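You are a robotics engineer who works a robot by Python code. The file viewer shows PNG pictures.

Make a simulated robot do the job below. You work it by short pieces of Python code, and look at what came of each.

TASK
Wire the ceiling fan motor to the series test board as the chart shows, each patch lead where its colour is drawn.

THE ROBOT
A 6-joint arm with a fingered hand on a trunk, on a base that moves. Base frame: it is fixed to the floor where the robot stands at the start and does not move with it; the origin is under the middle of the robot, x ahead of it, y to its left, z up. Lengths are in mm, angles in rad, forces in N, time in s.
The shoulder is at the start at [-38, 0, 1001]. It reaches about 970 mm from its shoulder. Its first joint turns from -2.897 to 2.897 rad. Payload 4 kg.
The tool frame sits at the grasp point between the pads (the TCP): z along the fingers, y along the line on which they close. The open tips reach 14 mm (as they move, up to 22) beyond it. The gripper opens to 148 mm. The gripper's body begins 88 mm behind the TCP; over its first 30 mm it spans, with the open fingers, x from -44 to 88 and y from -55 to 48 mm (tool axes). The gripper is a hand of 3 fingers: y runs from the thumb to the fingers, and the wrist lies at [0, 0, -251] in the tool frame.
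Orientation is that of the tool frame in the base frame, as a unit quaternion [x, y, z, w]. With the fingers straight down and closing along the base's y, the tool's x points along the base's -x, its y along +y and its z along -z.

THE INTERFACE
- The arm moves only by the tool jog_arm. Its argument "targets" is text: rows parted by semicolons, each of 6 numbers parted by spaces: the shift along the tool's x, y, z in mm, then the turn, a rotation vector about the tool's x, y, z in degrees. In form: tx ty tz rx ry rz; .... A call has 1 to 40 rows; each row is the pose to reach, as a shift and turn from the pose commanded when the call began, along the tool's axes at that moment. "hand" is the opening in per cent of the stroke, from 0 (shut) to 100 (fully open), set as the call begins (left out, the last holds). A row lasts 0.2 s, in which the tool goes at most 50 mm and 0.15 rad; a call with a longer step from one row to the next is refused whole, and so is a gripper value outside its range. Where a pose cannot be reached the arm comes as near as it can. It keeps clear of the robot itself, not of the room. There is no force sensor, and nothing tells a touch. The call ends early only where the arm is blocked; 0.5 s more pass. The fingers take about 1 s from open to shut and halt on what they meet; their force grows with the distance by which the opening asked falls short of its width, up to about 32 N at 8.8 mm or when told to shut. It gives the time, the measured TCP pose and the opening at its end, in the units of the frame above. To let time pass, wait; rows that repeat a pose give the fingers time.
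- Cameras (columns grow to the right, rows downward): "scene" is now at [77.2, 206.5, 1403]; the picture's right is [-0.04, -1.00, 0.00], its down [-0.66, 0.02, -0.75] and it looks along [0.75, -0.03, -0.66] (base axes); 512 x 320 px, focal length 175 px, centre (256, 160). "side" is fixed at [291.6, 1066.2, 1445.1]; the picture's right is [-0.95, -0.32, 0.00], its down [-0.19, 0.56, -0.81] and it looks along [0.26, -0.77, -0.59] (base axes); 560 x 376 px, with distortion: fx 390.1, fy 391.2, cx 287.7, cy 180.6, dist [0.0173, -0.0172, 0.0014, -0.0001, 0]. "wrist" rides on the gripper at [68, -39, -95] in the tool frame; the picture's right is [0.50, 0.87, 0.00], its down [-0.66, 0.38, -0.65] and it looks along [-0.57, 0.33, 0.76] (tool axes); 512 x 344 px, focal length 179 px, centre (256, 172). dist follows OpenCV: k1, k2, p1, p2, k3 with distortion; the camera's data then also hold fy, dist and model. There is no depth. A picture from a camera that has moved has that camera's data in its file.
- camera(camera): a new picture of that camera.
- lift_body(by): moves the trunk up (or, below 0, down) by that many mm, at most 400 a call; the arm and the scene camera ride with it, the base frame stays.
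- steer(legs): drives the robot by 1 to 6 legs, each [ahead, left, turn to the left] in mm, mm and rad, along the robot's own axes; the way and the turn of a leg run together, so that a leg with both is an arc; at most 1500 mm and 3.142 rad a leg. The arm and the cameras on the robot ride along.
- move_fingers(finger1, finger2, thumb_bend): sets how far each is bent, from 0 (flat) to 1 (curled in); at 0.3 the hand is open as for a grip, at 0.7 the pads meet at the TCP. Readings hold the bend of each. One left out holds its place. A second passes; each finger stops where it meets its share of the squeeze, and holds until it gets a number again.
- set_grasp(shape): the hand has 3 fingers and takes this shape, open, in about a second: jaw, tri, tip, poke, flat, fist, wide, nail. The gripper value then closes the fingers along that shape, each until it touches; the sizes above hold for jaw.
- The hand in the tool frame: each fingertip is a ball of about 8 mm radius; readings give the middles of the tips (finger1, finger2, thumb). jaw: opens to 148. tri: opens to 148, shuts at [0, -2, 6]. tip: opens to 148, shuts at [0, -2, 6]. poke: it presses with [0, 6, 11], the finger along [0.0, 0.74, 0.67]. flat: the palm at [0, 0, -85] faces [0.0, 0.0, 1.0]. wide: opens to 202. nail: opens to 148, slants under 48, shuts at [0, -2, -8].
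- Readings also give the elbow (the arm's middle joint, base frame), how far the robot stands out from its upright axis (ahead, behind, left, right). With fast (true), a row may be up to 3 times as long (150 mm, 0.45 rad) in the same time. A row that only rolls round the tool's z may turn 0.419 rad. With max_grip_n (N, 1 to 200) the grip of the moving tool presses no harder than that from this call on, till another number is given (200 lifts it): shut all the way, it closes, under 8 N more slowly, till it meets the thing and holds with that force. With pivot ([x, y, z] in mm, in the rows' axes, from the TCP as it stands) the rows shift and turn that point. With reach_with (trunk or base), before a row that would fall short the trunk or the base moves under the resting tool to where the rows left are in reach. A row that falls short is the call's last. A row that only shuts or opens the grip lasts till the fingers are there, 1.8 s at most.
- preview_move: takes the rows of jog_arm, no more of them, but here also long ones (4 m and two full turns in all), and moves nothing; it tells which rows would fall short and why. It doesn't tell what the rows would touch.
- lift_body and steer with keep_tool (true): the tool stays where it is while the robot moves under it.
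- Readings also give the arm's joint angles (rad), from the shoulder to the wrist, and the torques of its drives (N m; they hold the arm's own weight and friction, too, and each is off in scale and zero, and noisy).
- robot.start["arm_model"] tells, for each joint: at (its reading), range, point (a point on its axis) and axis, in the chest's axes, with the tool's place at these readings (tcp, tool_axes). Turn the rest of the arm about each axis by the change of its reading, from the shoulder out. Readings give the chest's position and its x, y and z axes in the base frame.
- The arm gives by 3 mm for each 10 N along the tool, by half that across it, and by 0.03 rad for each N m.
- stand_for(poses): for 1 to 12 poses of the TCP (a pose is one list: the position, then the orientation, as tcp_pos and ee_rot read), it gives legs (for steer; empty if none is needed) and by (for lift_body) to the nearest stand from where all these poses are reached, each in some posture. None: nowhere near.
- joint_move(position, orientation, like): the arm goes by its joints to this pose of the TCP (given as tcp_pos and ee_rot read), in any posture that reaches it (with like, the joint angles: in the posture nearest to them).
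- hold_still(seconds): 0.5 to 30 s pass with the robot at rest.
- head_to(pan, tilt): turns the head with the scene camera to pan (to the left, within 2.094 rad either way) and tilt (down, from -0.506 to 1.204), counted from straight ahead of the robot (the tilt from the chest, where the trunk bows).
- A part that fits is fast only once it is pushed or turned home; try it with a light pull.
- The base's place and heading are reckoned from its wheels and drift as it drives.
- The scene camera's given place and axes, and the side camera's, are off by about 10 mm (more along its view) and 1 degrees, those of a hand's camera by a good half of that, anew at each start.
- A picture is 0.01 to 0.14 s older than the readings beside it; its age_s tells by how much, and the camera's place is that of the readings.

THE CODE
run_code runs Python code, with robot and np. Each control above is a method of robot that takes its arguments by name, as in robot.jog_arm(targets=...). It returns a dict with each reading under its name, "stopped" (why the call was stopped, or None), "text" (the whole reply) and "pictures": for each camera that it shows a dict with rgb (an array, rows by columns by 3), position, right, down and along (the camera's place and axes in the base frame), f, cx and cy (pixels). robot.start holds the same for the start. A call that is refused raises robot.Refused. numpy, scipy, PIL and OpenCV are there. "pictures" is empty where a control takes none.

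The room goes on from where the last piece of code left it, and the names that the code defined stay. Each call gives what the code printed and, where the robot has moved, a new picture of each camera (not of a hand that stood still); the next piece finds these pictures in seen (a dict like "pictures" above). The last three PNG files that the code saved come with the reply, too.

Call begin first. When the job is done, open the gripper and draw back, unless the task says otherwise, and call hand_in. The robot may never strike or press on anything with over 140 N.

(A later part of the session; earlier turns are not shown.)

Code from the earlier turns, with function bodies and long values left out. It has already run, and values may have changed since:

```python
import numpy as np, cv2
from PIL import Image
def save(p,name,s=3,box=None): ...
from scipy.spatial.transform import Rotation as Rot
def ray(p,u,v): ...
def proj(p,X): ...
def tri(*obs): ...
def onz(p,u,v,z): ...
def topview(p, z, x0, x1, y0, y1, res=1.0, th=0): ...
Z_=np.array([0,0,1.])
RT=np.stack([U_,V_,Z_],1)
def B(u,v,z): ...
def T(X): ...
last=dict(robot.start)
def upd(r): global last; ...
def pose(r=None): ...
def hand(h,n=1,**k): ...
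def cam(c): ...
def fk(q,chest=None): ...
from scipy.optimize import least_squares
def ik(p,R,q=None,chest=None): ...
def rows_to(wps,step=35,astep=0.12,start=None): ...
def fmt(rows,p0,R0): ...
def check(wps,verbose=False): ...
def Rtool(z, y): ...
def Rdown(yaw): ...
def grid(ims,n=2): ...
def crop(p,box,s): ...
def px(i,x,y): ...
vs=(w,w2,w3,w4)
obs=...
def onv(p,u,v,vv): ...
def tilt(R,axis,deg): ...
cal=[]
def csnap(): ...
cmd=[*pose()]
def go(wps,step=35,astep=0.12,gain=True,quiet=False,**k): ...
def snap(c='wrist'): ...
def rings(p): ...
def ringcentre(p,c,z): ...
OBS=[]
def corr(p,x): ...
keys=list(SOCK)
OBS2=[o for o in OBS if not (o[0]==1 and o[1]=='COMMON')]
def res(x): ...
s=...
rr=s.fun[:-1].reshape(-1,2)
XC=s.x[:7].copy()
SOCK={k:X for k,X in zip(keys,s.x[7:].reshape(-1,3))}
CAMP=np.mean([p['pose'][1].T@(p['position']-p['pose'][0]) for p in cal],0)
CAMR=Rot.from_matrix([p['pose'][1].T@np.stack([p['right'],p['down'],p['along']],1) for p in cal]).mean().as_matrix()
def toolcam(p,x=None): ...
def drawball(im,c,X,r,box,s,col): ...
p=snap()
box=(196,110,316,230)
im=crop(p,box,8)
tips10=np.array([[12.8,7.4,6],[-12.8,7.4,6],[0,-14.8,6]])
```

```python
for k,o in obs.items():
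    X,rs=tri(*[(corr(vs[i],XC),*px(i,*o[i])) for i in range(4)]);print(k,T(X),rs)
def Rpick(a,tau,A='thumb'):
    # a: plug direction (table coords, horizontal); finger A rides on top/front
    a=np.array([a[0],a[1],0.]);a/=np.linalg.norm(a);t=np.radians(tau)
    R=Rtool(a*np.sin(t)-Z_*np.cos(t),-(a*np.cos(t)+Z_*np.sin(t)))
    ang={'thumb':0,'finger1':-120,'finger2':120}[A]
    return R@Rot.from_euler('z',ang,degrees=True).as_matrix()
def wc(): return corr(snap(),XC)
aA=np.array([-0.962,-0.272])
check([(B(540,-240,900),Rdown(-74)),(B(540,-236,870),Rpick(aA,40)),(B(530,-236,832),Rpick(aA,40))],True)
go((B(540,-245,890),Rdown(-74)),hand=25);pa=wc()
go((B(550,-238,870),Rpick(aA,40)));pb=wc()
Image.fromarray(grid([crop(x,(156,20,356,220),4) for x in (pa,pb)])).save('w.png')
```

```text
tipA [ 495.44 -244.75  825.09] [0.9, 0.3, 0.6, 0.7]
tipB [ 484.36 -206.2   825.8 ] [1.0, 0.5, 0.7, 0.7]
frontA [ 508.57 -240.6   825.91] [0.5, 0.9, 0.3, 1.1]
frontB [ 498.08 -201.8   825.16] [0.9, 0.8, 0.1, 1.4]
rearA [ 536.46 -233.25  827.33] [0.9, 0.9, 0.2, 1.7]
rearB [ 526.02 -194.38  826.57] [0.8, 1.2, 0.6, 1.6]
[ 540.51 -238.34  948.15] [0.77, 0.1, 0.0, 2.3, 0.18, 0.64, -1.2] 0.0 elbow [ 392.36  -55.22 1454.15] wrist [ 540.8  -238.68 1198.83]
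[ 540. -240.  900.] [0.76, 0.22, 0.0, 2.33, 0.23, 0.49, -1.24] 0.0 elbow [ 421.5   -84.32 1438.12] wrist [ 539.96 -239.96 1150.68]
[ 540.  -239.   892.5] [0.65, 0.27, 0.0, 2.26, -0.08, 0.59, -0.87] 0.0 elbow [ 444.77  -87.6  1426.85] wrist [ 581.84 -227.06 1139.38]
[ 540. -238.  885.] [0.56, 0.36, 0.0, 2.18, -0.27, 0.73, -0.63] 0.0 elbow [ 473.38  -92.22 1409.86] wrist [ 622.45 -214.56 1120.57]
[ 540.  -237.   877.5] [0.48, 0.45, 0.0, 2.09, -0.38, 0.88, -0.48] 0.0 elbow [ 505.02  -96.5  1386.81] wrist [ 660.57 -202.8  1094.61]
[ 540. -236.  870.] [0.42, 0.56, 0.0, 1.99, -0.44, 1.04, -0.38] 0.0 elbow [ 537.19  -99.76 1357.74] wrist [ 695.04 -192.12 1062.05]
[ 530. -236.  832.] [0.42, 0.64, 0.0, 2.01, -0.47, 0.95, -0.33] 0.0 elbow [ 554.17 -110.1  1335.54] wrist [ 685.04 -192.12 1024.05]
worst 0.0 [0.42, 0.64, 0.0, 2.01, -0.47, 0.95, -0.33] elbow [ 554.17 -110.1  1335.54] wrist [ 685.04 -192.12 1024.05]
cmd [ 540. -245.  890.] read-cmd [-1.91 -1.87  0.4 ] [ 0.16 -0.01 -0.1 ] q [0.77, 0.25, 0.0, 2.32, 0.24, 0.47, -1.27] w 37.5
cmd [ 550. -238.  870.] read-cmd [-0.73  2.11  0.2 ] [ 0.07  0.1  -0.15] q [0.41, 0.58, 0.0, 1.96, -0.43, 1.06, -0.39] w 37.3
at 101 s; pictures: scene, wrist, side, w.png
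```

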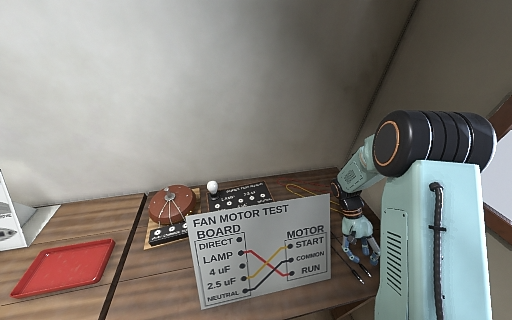

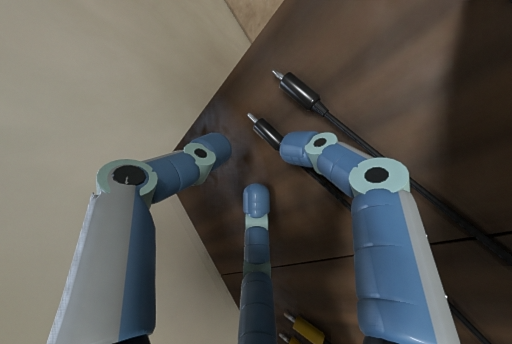

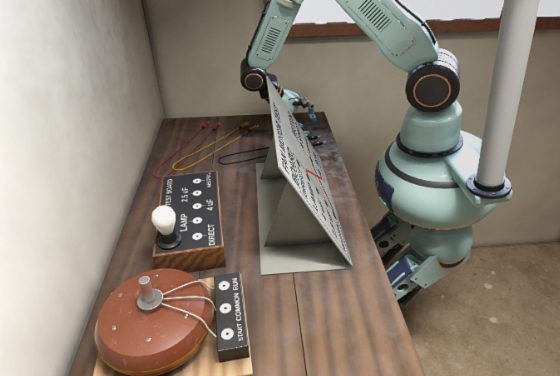

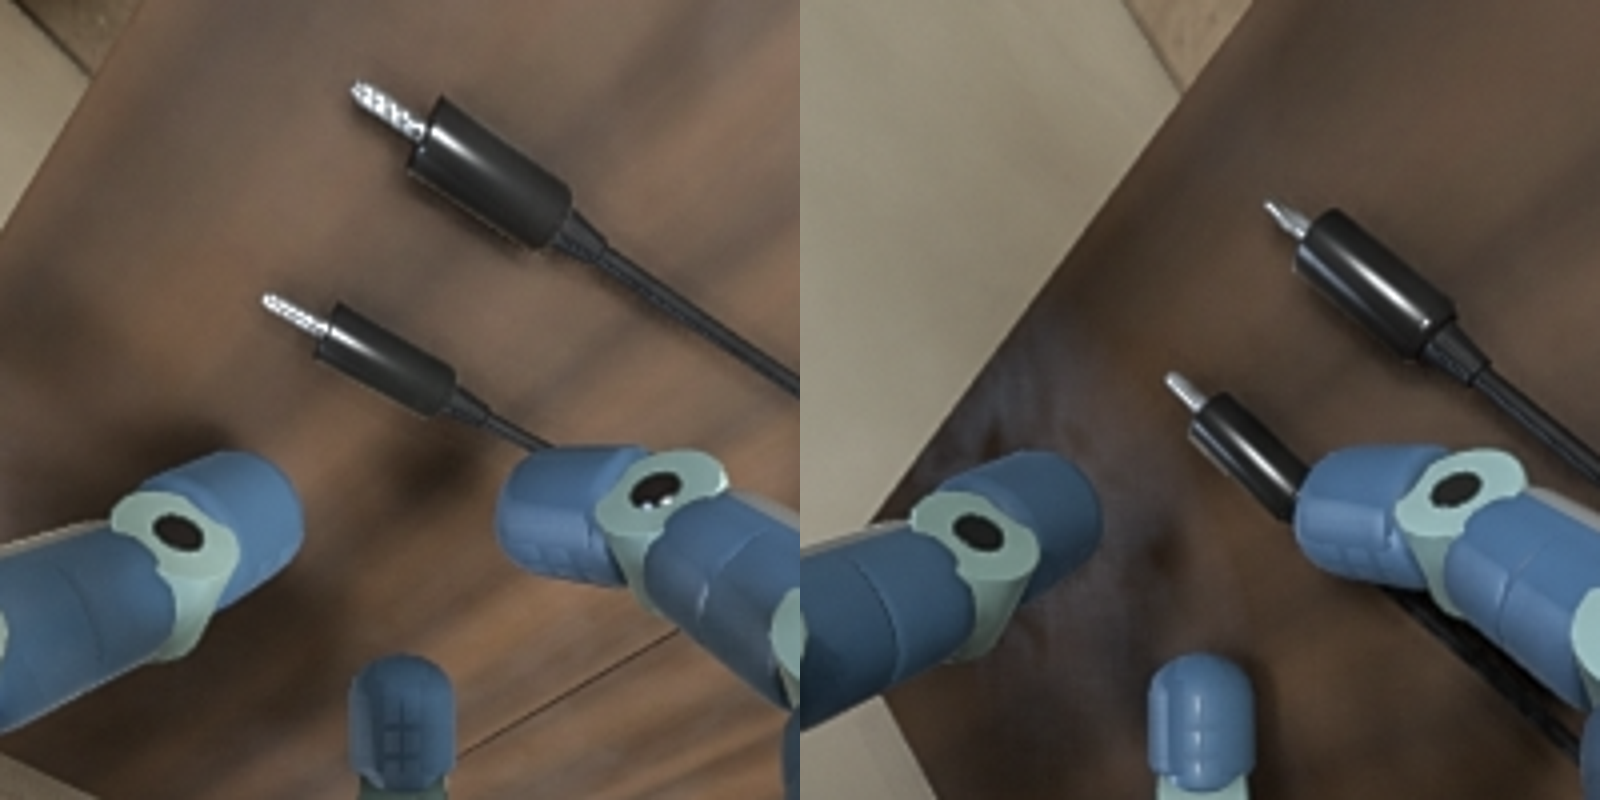

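```python
o2=dict(tipA=[(263,296),(1168,374)],tipB=[(353,85),(1267,202)],frontB=[(426,133),(1312,235)],frontA=[(327,331),(1206,414)],reliefB=[(600,254),(1480,371)])
for k,o in o2.items():
    X,rs=tri(*[((pa,pb)[i],*px(i,*o[i])) for i in range(2)]);print(k,T(X),rs,T(onz(pa,*px(0,*o[0]),825.7)))
PR,PL,PIN=7.0,30.0,14.5
def drawcyl(im,c,X0,X1,r,box,s,col):
    a=(X1-X0)/np.linalg.norm(X1-X0);d=(X0+X1)/2-c['position'];e1=np.cross(a,d);e1/=np.linalg.norm(e1);e2=np.cross(a,e1)
    def pl(P,closed): cv2.polylines(im,[np.round(np.array([(proj(c,X)-box[:2])*s-0.5 for X in P])*16).astype(np.int32)],closed,col,1,cv2.LINE_AA,4)
    for X in (X0,X1): pl([X+r*(np.cos(t)*e1+np.sin(t)*e2) for t in np.linspace(0,2*np.pi,30)],True)
    for sg in (1,-1): pl([X0+sg*r*e1,X1+sg*r*e1],False)
def drawplug(im,c,F,a,box,s,col=(0,255,0)):
    drawcyl(im,c,F,F-a*PL,PR,box,s,col);drawcyl(im,c,F,F+a*PIN,2,box,s,col);drawcyl(im,c,F-a*(PL+9.9),F-a*(PL+10),3,box,s,col)
ims=[]
for c in (pa,pb):
    box=(206,30,336,160);im=crop(c,box,6)
    for n in 'AB':
        F=onz(pa,*px(0,*o2['front'+n][0]),825.7);a=RT@np.r_[aA,0]
        drawplug(im,c,F,a,box,6)
    ims.append(im)
Image.fromarray(grid(ims)).save('w.png')
```

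```text
tipA [ 497.92 -243.51  827.74] [0.0, 0.0] [ 498.12 -244.27  825.7 ]
tipB [ 487.45 -205.82  826.62] [0.1, 0.1] [ 487.44 -205.82  825.7 ]
frontB [ 500.58 -201.14  830.99] [0.2, 0.2] [ 501.24 -201.71  825.7 ]
frontA [ 511.25 -239.16  829.81] [0.2, 0.2] [ 511.92 -240.35  825.7 ]
reliefB [ 538.3  -190.81  828.72] [0.5, 0.5] [ 539.6  -191.26  825.7 ]
at 101 s; pictures: w.png
```

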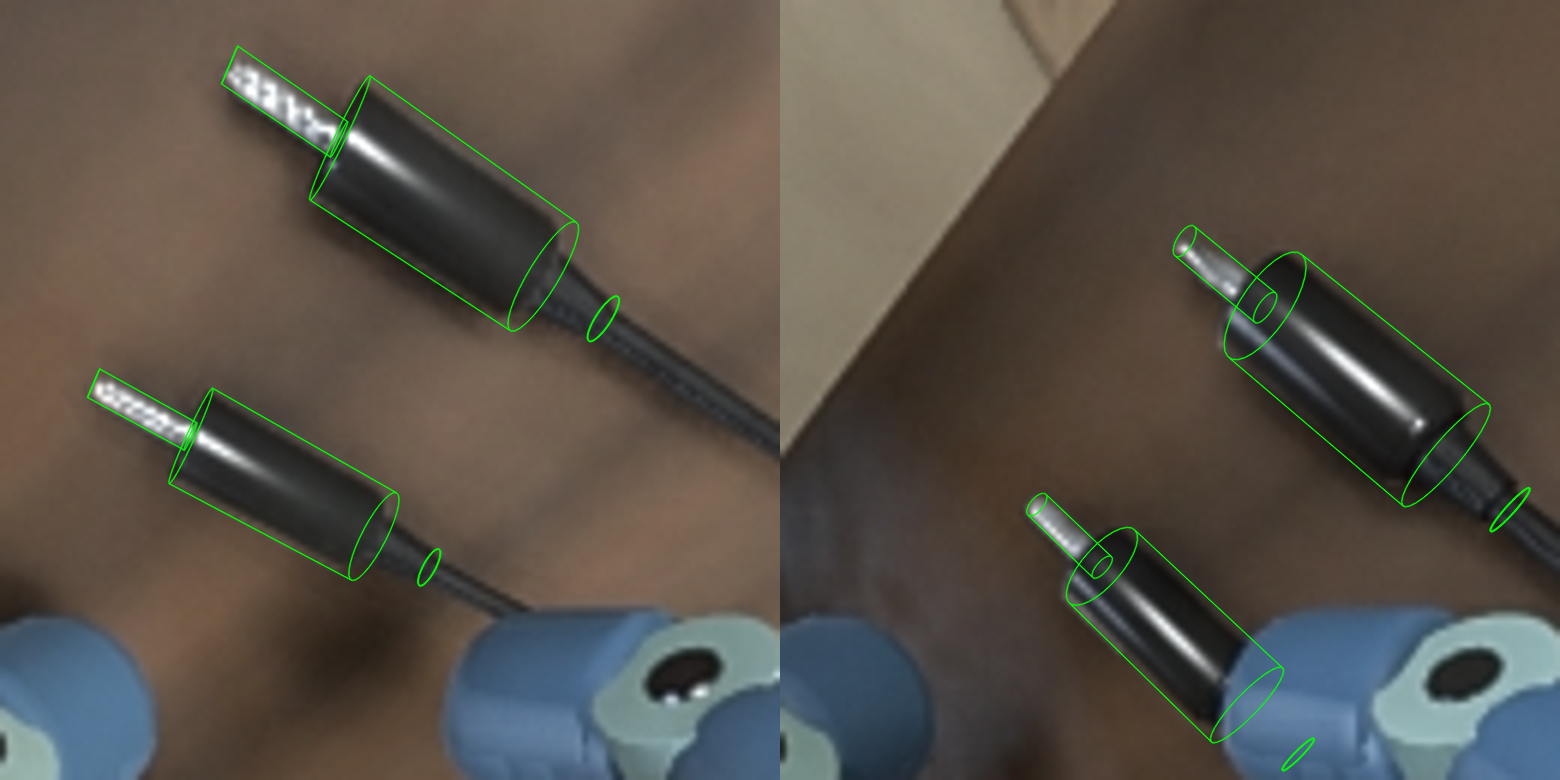

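```python
PIN=14.0;ZA=826.0
def pickpose(F,a,tau,A='thumb',back=21,up=1.2):
    R=Rpick(T(a),tau,A);Rt=Rpick(T(a),tau,'thumb')
    return F-a*back+Z_*up-Rt@np.array([0,8.7,6]),R
def look(plugs=(),box=(196,100,316,220),s=8,name='w.png',tips=False):
    c=wc();im=crop(c,box,s)
    for F,a in plugs: drawplug(im,c,F,a,box,s)
    if tips:
        for X in last['fingertips']: drawball(im,toolcam(c),np.array(X),8,box,s,(255,0,0))
    if name: Image.fromarray(im).save(name)
    return c,im
FA=B(511.9,-240.3,ZA);a_=RT@np.r_[aA,0];a_/=np.linalg.norm(a_)
p,R=pickpose(FA,a_,40)
go((p+Z_*20,R),hand=18);c1,i1=look([(FA,a_)],s=6)
go((p+Z_*5,R),step=8);c2,i2=look([(FA,a_)],s=6,tips=True)
Image.fromarray(grid([i1,i2])).save('w.png');print(last['fingertips'],last['joint torques'])
```

```text
cmd [ 529.41 -235.35  857.39] read-cmd [-0.2   0.91 -1.59] [ 0.01 -0.15 -0.05] q [0.43, 0.58, 0.0, 2.03, -0.45, 1.0, -0.36] w 26.7
cmd [ 529.41 -235.35  842.39] read-cmd [-0.2  -1.28 -0.59] [ 0.01 -0.15 -0.05] q [0.43, 0.62, 0.0, 2.02, -0.46, 0.97, -0.34] w 26.6
[[19.5, 11.0, 5.9], [-17.9, 9.8, 4.9], [0.4, -20.8, 5.5]] [2.23, -16.83, 0.14, -4.45, -0.3, 0.61, 0.02]
at 103 s; pictures: scene, wrist, side, w.png
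```

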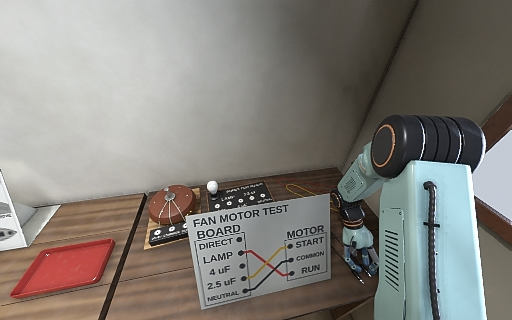

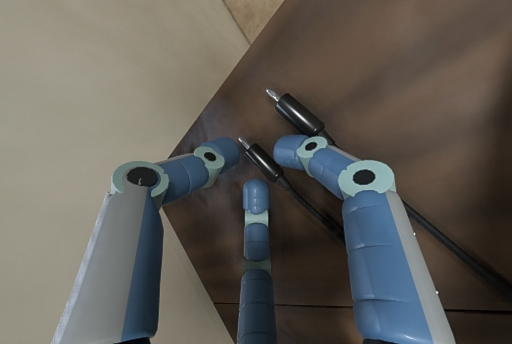

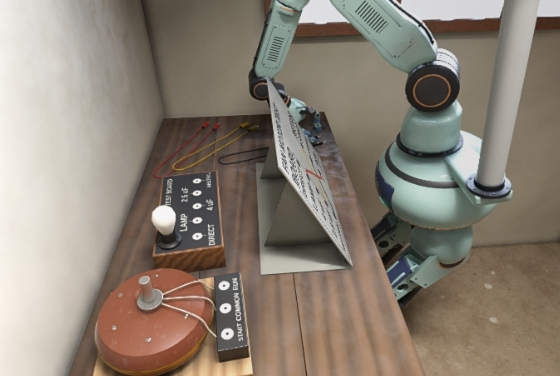

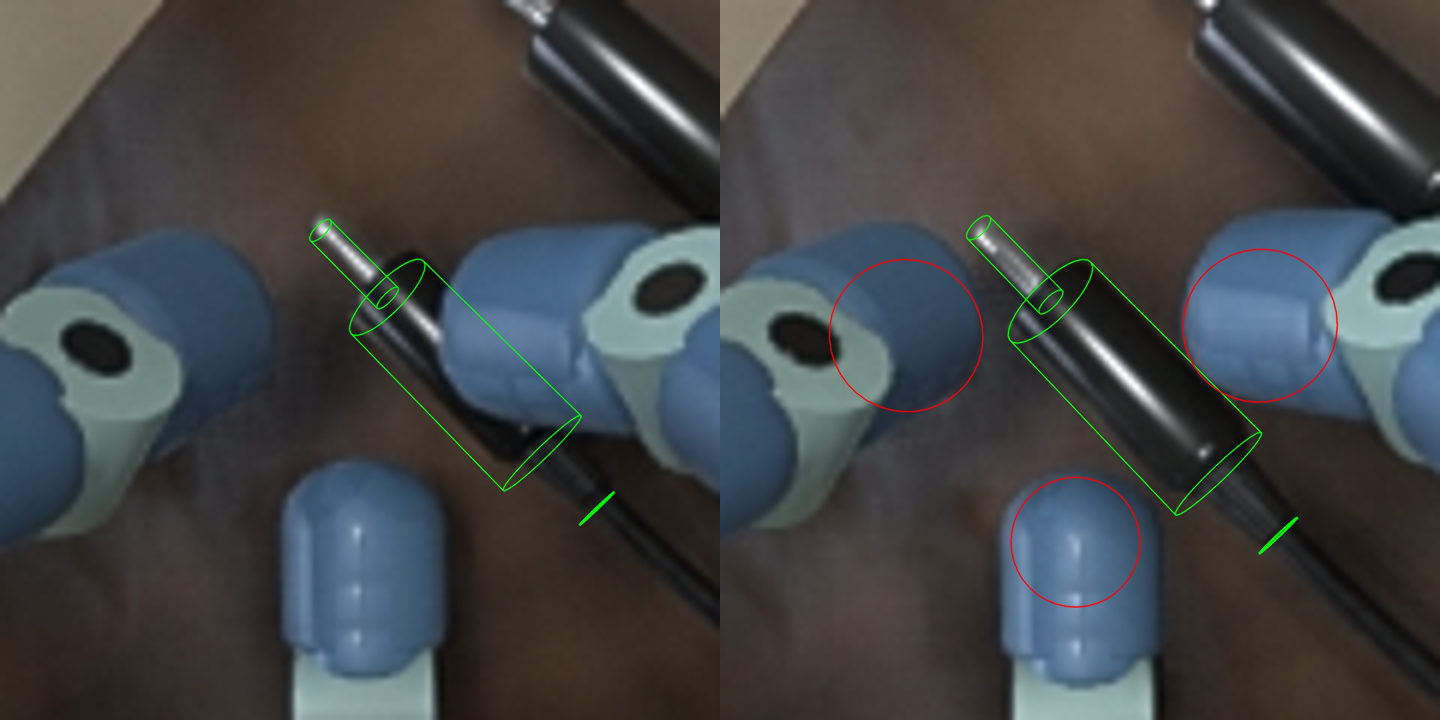

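```python
ims=[]
for dz in (10,7,4,2,0):
    go((p+Z_*dz,R),step=8,gain=False,quiet=True);c,i=look([(FA,a_)],s=4,name=None);ims.append(i)
    print(dz,T(pose()[0]-cmd[0]),T(c['position'])-[0,0,dz],last['fingertips'],last['joint torques'])
Image.fromarray(grid(ims,3)).save('w.png')
```

```text
10 [-1.05 -0.24  0.81] [ 537.37 -161.57  929.4 ] [[19.5, 11.0, 5.9], [-17.9, 9.8, 4.9], [0.4, -20.8, 5.5]] [2.3, -16.18, 0.09, -5.05, -0.33, 0.77, 0.03]
7 [-1.35 -0.43 -0.79] [ 536.19 -163.45  928.91] [[19.5, 11.0, 5.9], [-17.9, 9.8, 4.9], [0.4, -20.8, 5.5]] [2.11, -16.12, 0.13, -4.7, -0.28, 0.61, 0.01]
4 [0.4  0.54 0.21] [ 537.14 -162.57  927.81] [[19.5, 11.0, 5.9], [-17.9, 9.8, 4.9], [0.4, -20.8, 5.5]] [1.84, -15.98, 0.16, -4.78, -0.26, 0.54, 0.03]
2 [ 0.26 -0.5  -0.19] [ 536.33 -161.44  927.91] [[18.9, 9.8, 5.2], [-17.9, 9.8, 4.9], [0.4, -20.8, 5.5]] [2.2, -16.22, 0.2, -3.74, -0.14, 0.54, 0.03]
0 [1.   0.16 1.71] [ 537.13 -161.36  930.21] [[18.6, 9.2, 4.8], [-17.7, 9.0, 5.2], [0.4, -20.8, 5.5]] [2.41, -14.54, 0.15, -4.58, -0.16, 0.06, 0.01]
at 106 s; pictures: scene, wrist, side, w.png
```

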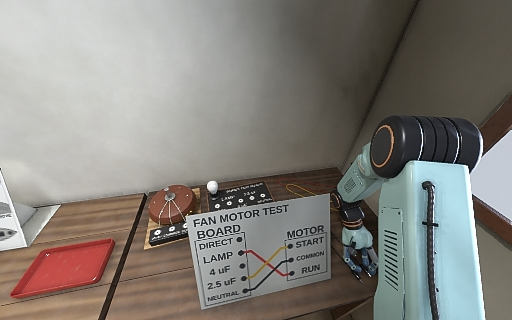

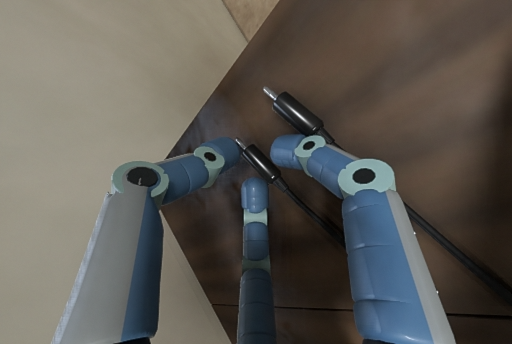

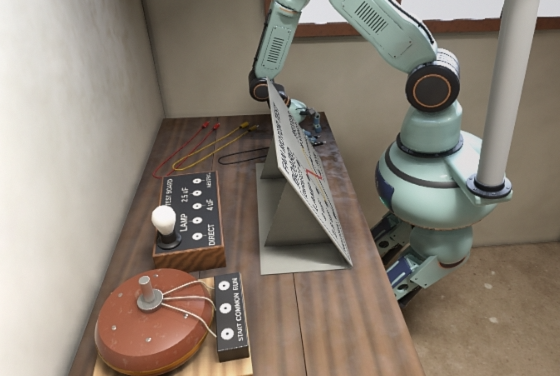

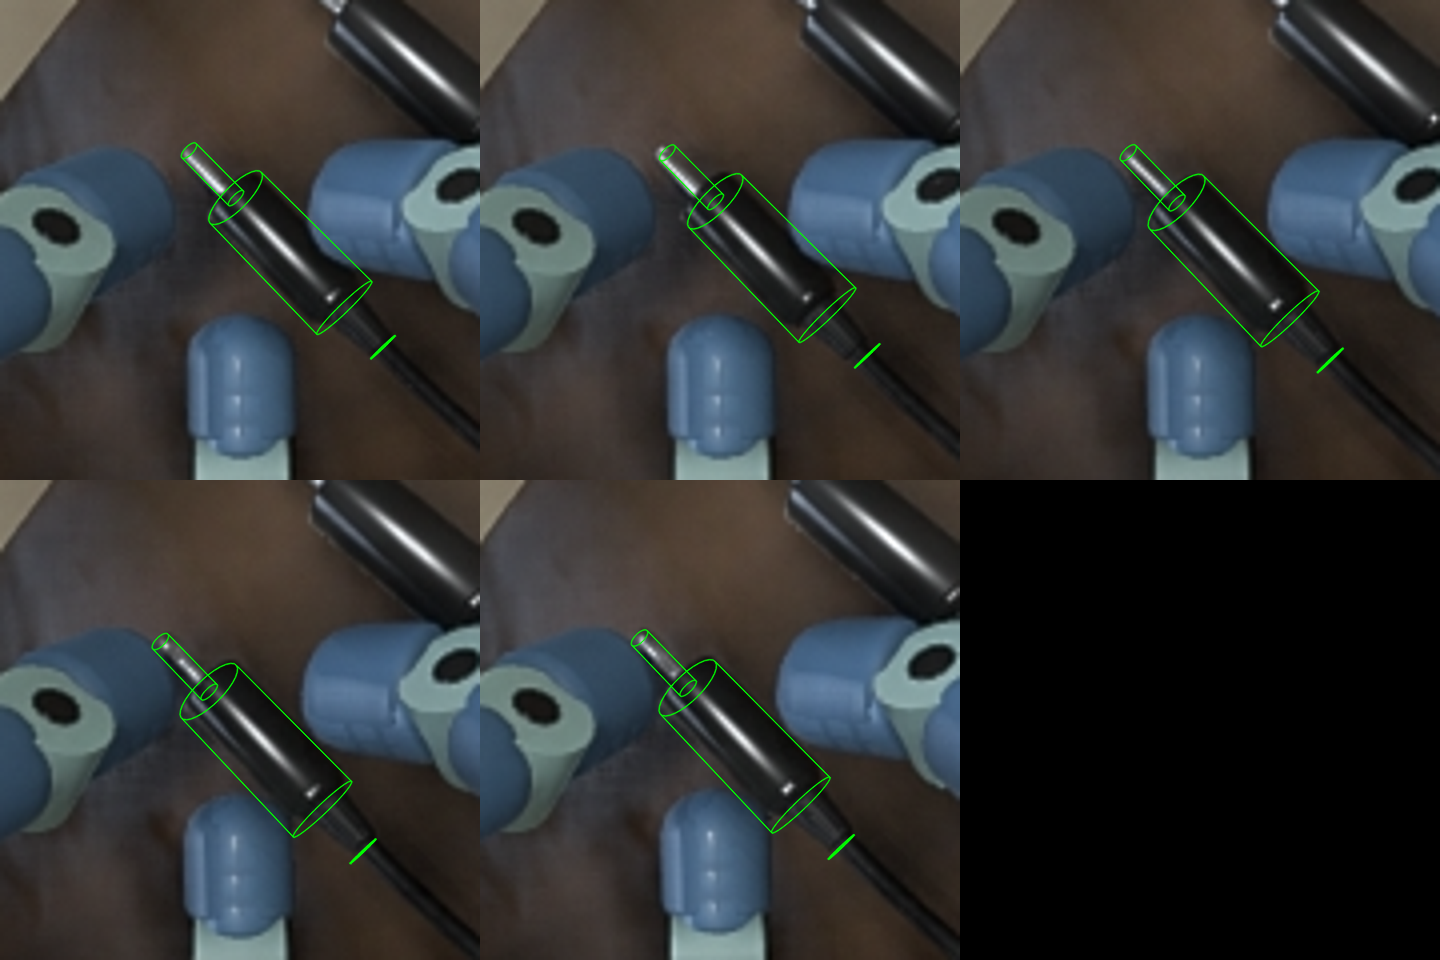

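```python
ims=[]
def st(): print(last['grip_width'],last['bend'],last['fingertips'],last['joint torques'])
hand(0,4,max_grip_n=12);st();c,i=look([(FA,a_)],s=5,name=None);ims.append(i)
for dz in (6,14,30):
    go((p+Z_*dz,R),step=4,gain=False,quiet=True);st();c,i=look(s=5,name=None);ims.append(i)
Image.fromarray(grid(ims,2)).save('w.png')
```

```text
6.1 [0.68, 0.68, 0.69] [[12.0, 5.0, 6.2], [-10.5, 4.0, 5.2], [0.8, -7.4, 4.2]] [1.82, -15.77, 0.38, -4.84, -0.01, 0.32, 0.04]
6.8 [0.69, 0.69, 0.69] [[10.1, 2.6, 5.2], [-9.9, 3.3, 5.0], [0.5, -5.2, 2.4]] [2.25, -16.26, 0.39, -4.72, -0.3, 0.74, 0.01]
6.9 [0.69, 0.69, 0.69] [[10.1, 2.6, 5.2], [-9.9, 3.3, 5.0], [0.5, -5.2, 2.4]] [1.64, -16.11, 0.34, -5.31, -0.18, 0.75, 0.03]
6.6 [0.69, 0.69, 0.69] [[10.1, 2.6, 5.2], [-9.6, 2.4, 5.4], [0.5, -5.2, 2.4]] [2.17, -15.57, 0.28, -5.14, -0.27, 0.72, 0.02]
at 110 s; pictures: scene, wrist, side, w.png
```

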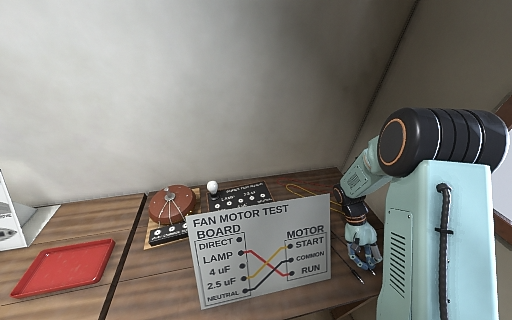

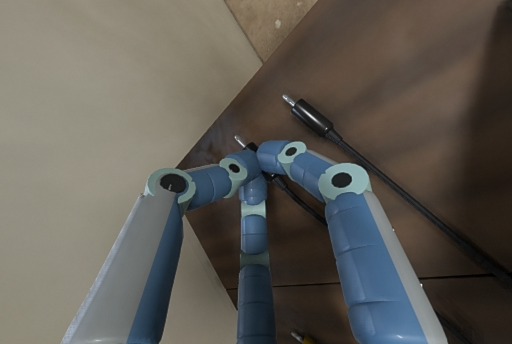

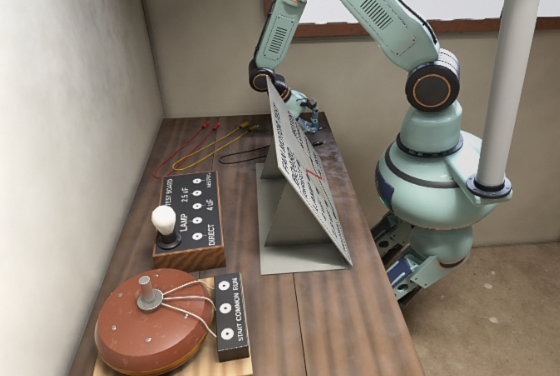

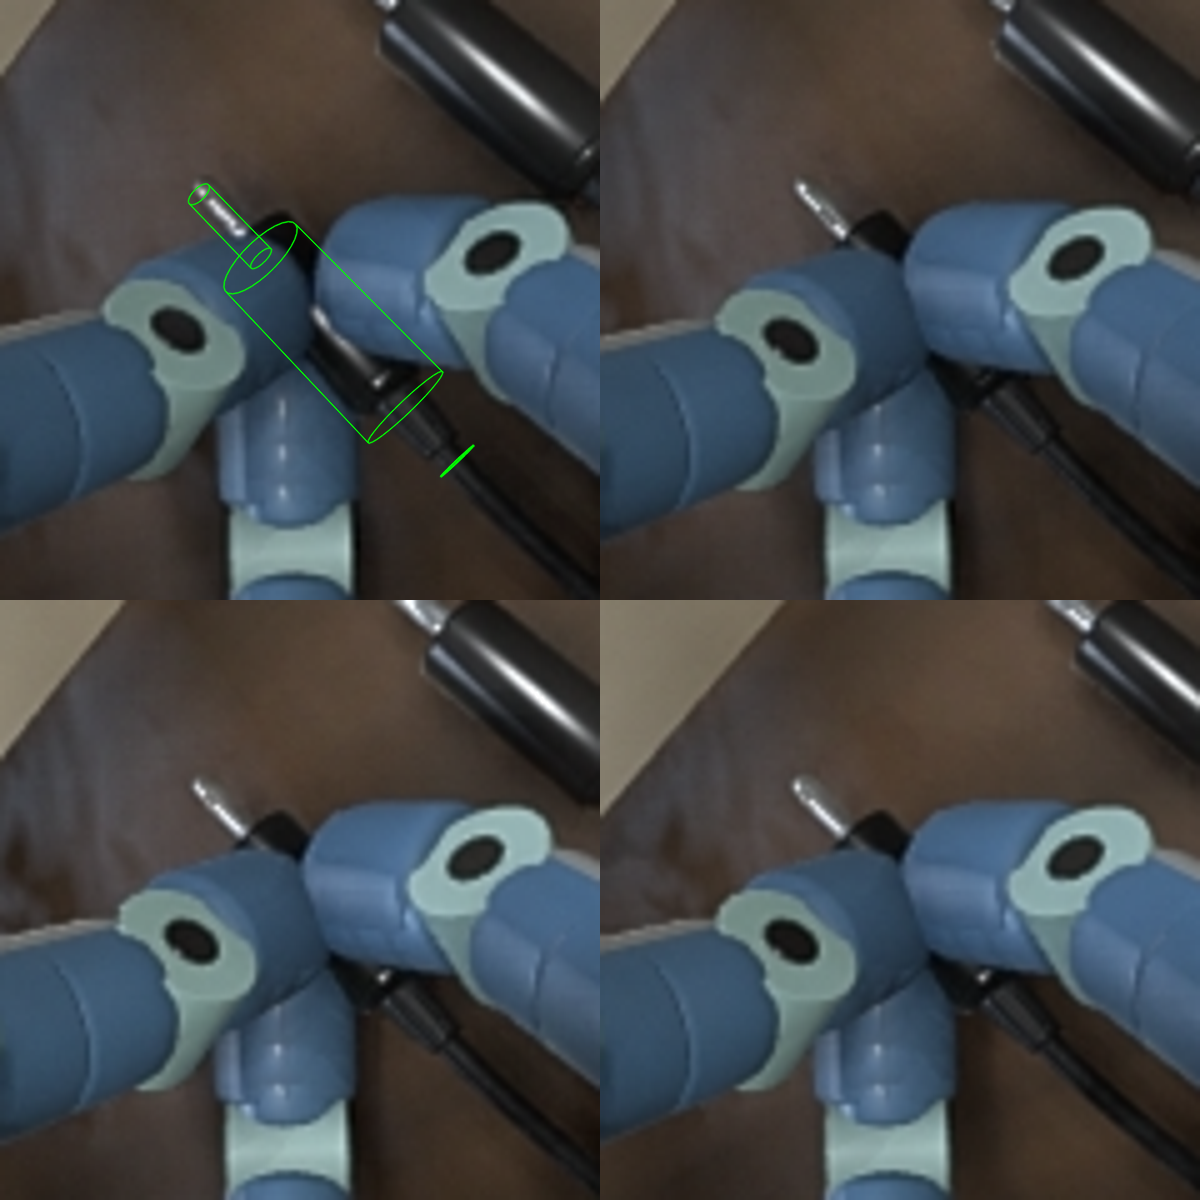

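```python
def stack(n=4,c='wrist'):
    ps=[snap(c) for _ in range(n)];q=dict(ps[-1]);q['rgb']=np.mean([np.asarray(x['rgb'],float) for x in ps],0);return q
def gam(im,g=0.6): return (255*(im/255.)**g).astype(np.uint8)
def ticks(im,box,s,step=10):
    for u in range((box[0]//step+1)*step,box[2],step):
        x=int((u-box[0])*s);cv2.line(im,(x,0),(x,8),(255,255,0),1);cv2.putText(im,str(u),(x-14,22),0,0.45,(255,255,0),1)
    for v in range((box[1]//step+1)*step,box[3],step):
        y=int((v-box[1])*s);cv2.line(im,(0,y),(8,y),(255,255,0),1);cv2.putText(im,str(v),(10,y+5),0,0.45,(255,255,0),1)
    return im
q=stack(3);tc=toolcam(q);box=(220,120,310,210);im=ticks(gam(crop(q,box,10)),box,10)
R0=cmd[1];F_t=R0.T@(FA-(p+Z_*1.5));a_t=R0.T@a_
print(F_t,a_t)
im2=im.copy();drawplug(im2,tc,F_t,a_t,box,10)
Image.fromarray(grid([im,im2])).save('w.png')
```

```text
[ 0.   -5.65 21.57] [-0.   -0.77  0.64]
at 110 s; pictures: w.png
```

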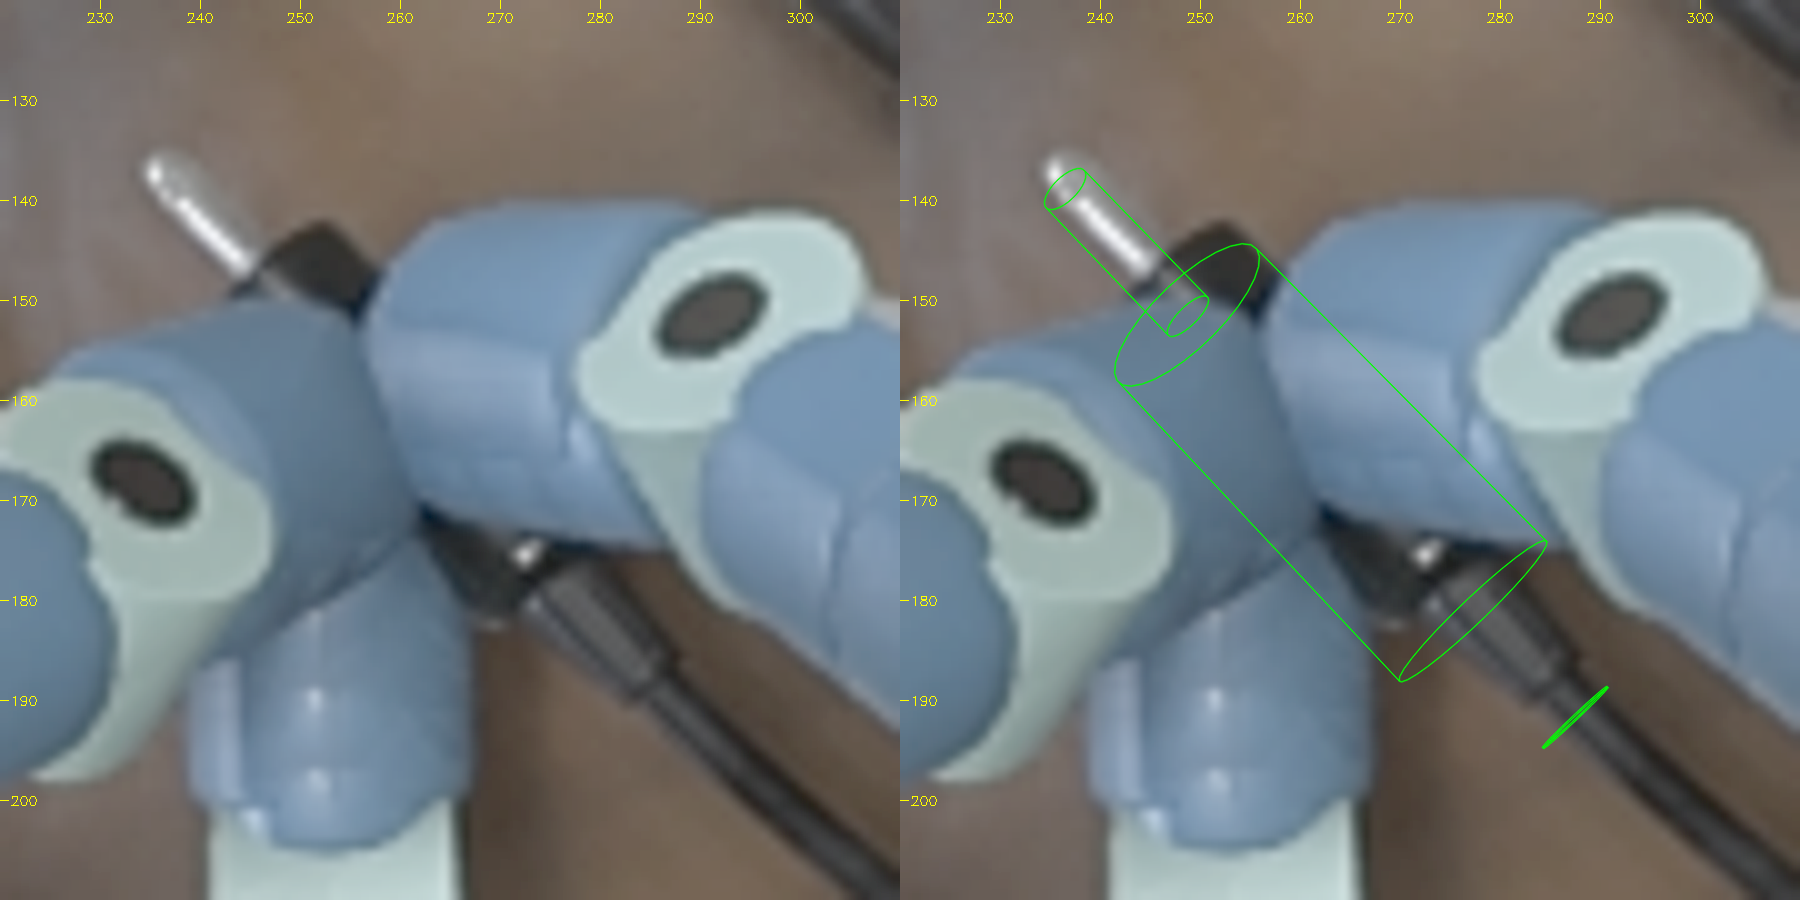

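```python
go((p+Z_*7,R),step=5,gain=False,quiet=True)
hand(18,4);st()
go((p+Z_*8,R),step=5,gain=False,quiet=True)
c,i=look([(FA,a_)],s=8,name=None);Image.fromarray(ticks(gam(i),(196,100,316,220),8)).save('w.png')
```

```text
27.2 [0.62, 0.63, 0.63] [[18.1, 9.9, 5.9], [-18.4, 11.3, 4.6], [0.5, -21.7, 6.7]] [1.92, -16.46, 0.2, -4.95, -0.27, 0.68, 0.02]
at 114 s; pictures: scene, wrist, side, w.png
```

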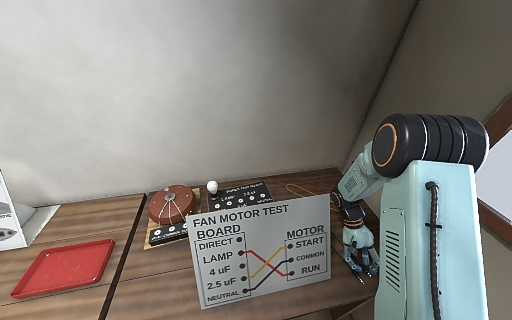

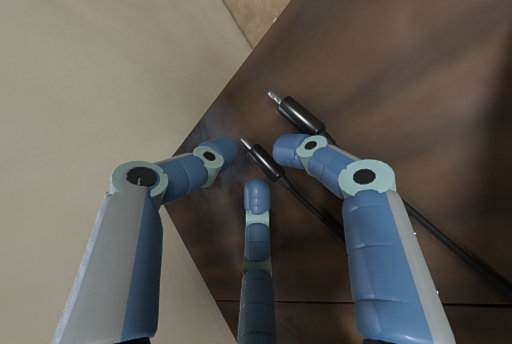

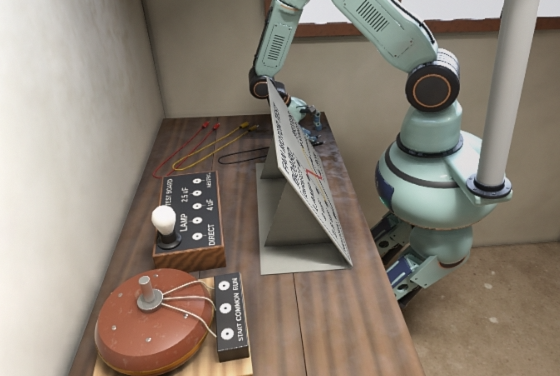

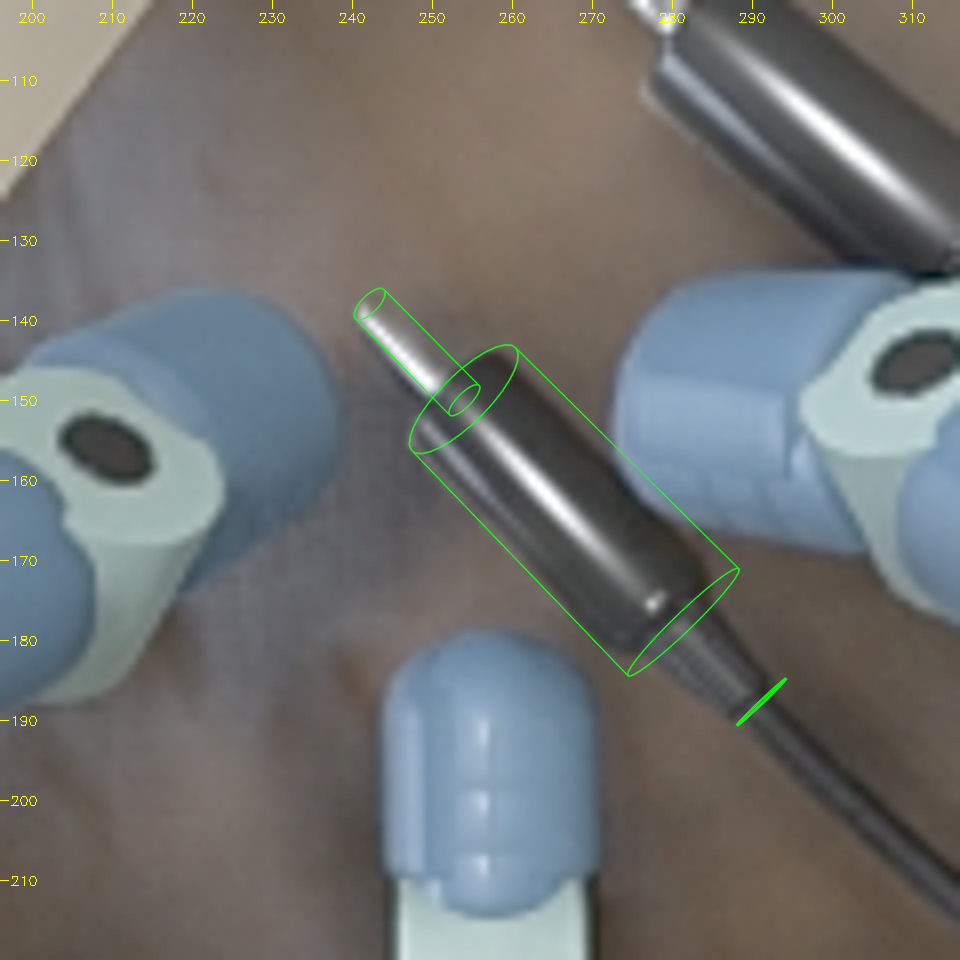

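```python
def mf(**k):
    r=upd(robot.move_fingers(**k));st();return r
ims=[]
go((p+Z_*0.5+a_*0.5,R),step=4,gain=False,quiet=True)
for b in (0.66,0.69,0.72):
    mf(finger1=b,finger2=b);c,i=look([(FA,a_)],s=5,name=None);ims.append(gam(i))
for dz in (6,14,30):
    go((p+Z_*dz,R),step=4,gain=False,quiet=True);st();c,i=look(s=5,name=None);ims.append(gam(i))
Image.fromarray(grid(ims,3)).save('w.png')
```

```text
18.5 [0.65, 0.65, 0.63] [[14.5, 8.2, 5.5], [-14.6, 7.7, 5.6], [0.5, -21.7, 6.7]] [2.03, -16.05, 0.15, -4.47, -0.39, 0.54, 0.04]
15.5 [0.66, 0.66, 0.63] [[13.1, 5.7, 7.9], [-10.6, 6.2, 8.3], [0.5, -21.7, 6.7]] [2.33, -15.13, 0.39, -3.87, -0.19, 0.46, 0.03]
13.7 [0.67, 0.67, 0.63] [[11.9, 4.2, 7.1], [-10.9, 3.6, 7.8], [0.5, -21.7, 6.7]] [1.97, -16.55, 0.31, -4.71, -0.27, 0.67, 0.03]
13.7 [0.67, 0.67, 0.63] [[11.9, 4.2, 7.1], [-10.9, 3.6, 7.8], [0.5, -21.7, 6.7]] [1.58, -16.24, 0.37, -4.57, -0.18, 0.74, 0.02]
13.7 [0.67, 0.67, 0.63] [[11.9, 4.2, 7.1], [-10.9, 3.6, 7.8], [0.5, -21.7, 6.7]] [2.18, -16.57, 0.35, -4.56, -0.25, 0.75, 0.04]
13.7 [0.67, 0.67, 0.63] [[11.9, 4.2, 7.1], [-10.9, 3.6, 7.8], [0.5, -21.7, 6.7]] [1.9, -16.19, 0.29, -5.07, -0.27, 0.77, 0.01]
at 121 s; pictures: scene, wrist, side, w.png
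```

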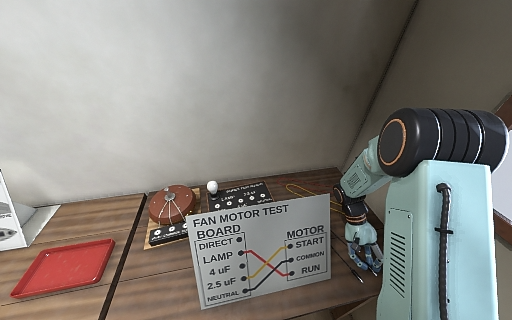

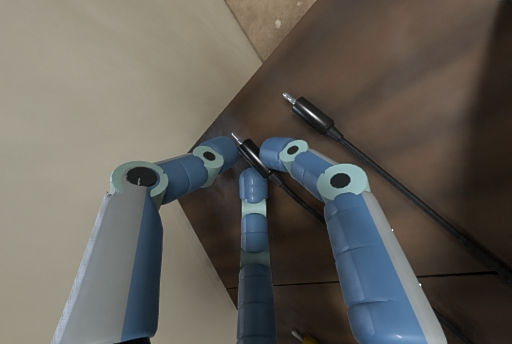

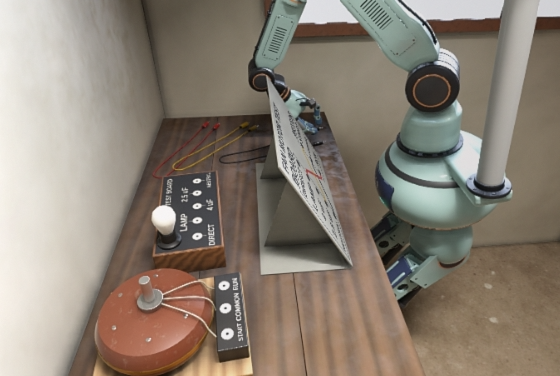

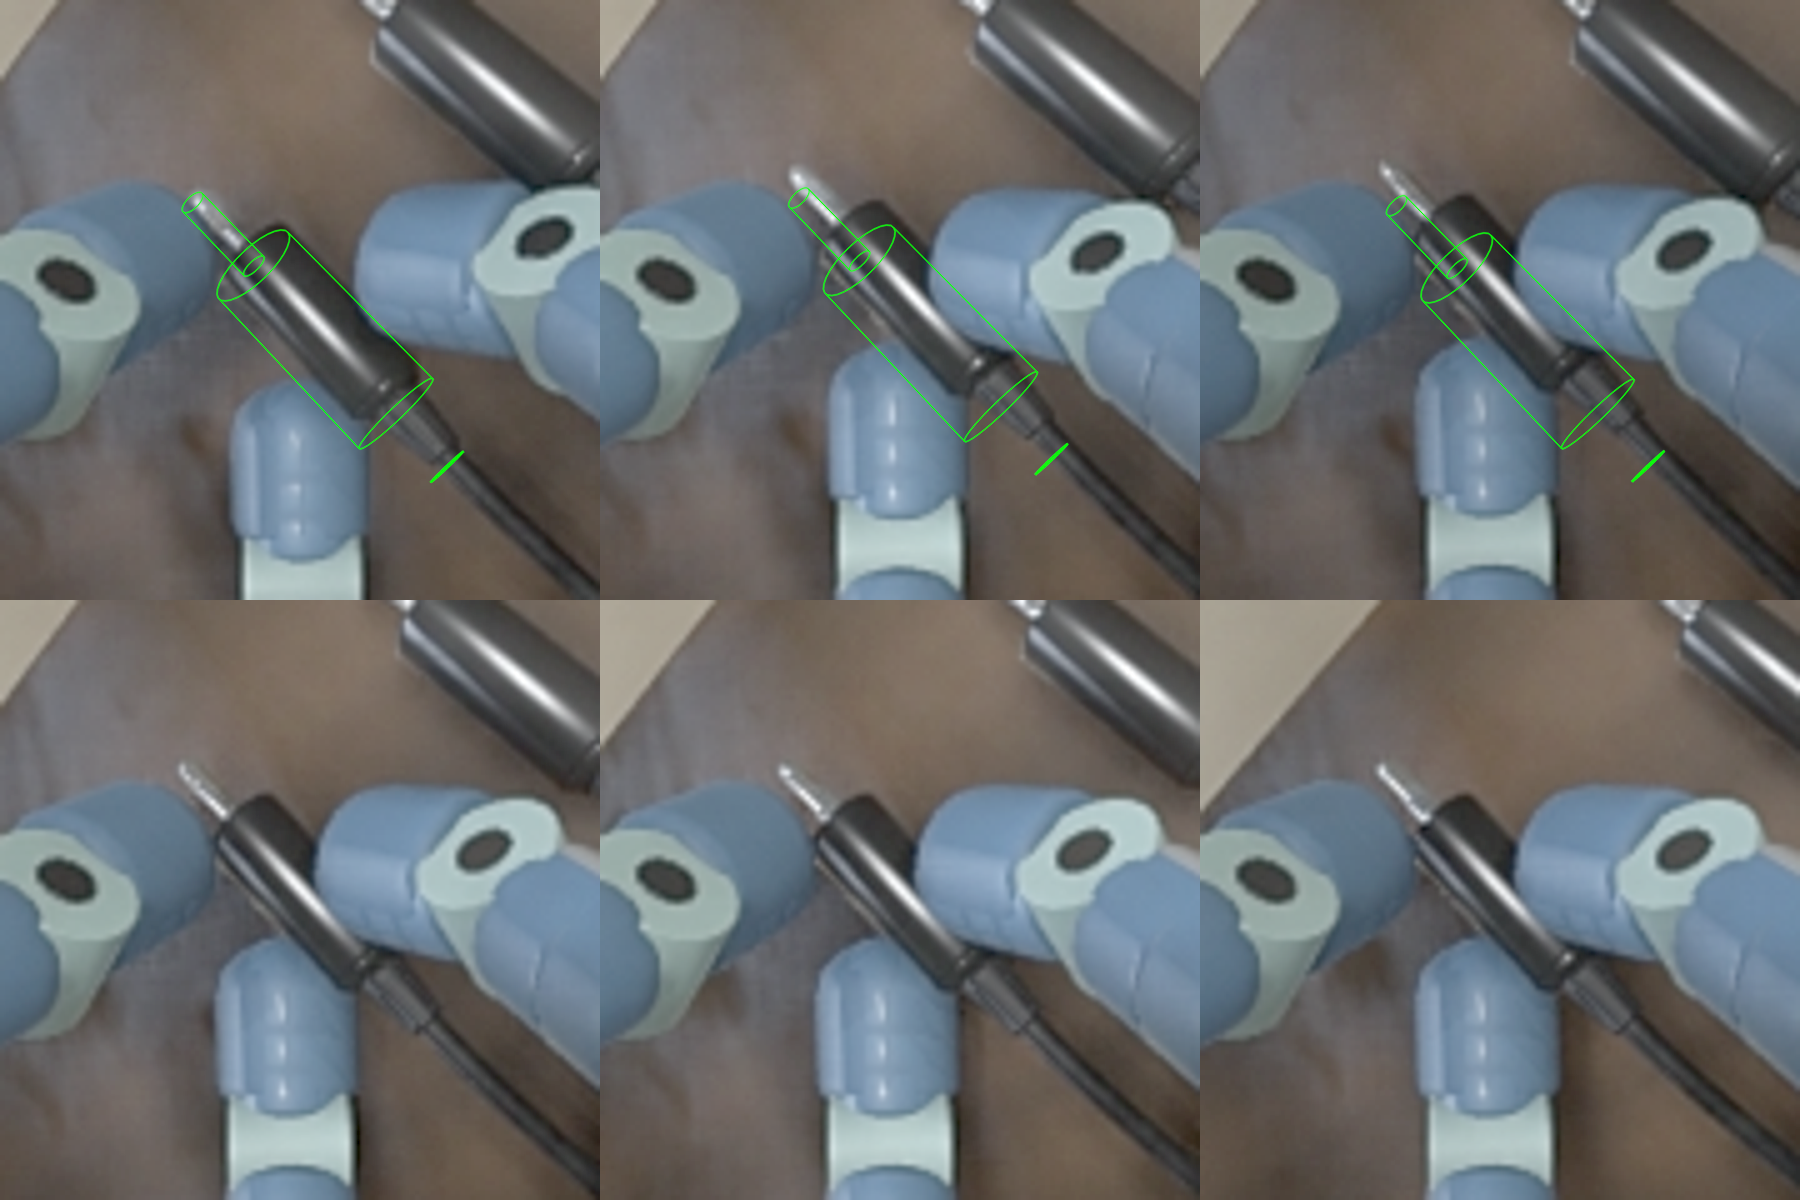

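```python
ims=[];qs=[]
for b in (0.66,0.68,0.70,0.72,0.74,0.77):
    mf(thumb_bend=b);c,i=look(s=5,name=None);ims.append(gam(i));qs.append(c)
    if last['fingertips'][0][0]-last['fingertips'][1][0]<19.5: break
Image.fromarray(grid(ims,3)).save('w.png')
```

```text
7.8 [0.67, 0.67, 0.66] [[11.9, 4.2, 7.1], [-10.9, 3.6, 7.8], [0.8, -15.8, 6.4]] [1.94, -15.97, 0.3, -5.06, -0.37, 0.68, 0.02]
3.8 [0.68, 0.67, 0.68] [[11.8, 2.4, 7.4], [-10.9, 3.6, 7.8], [-0.3, -11.5, 6.4]] [1.86, -16.01, 0.43, -5.12, -0.31, 0.67, 0.04]
0.1 [0.7, 0.7, 0.7] [[7.9, 1.6, 5.1], [-5.5, 4.1, 5.8], [-0.2, -9.1, 6.1]] [2.27, -15.87, 0.44, -5.14, -0.28, 0.67, 0.04]
at 124 s; pictures: scene, wrist, side, w.png
```

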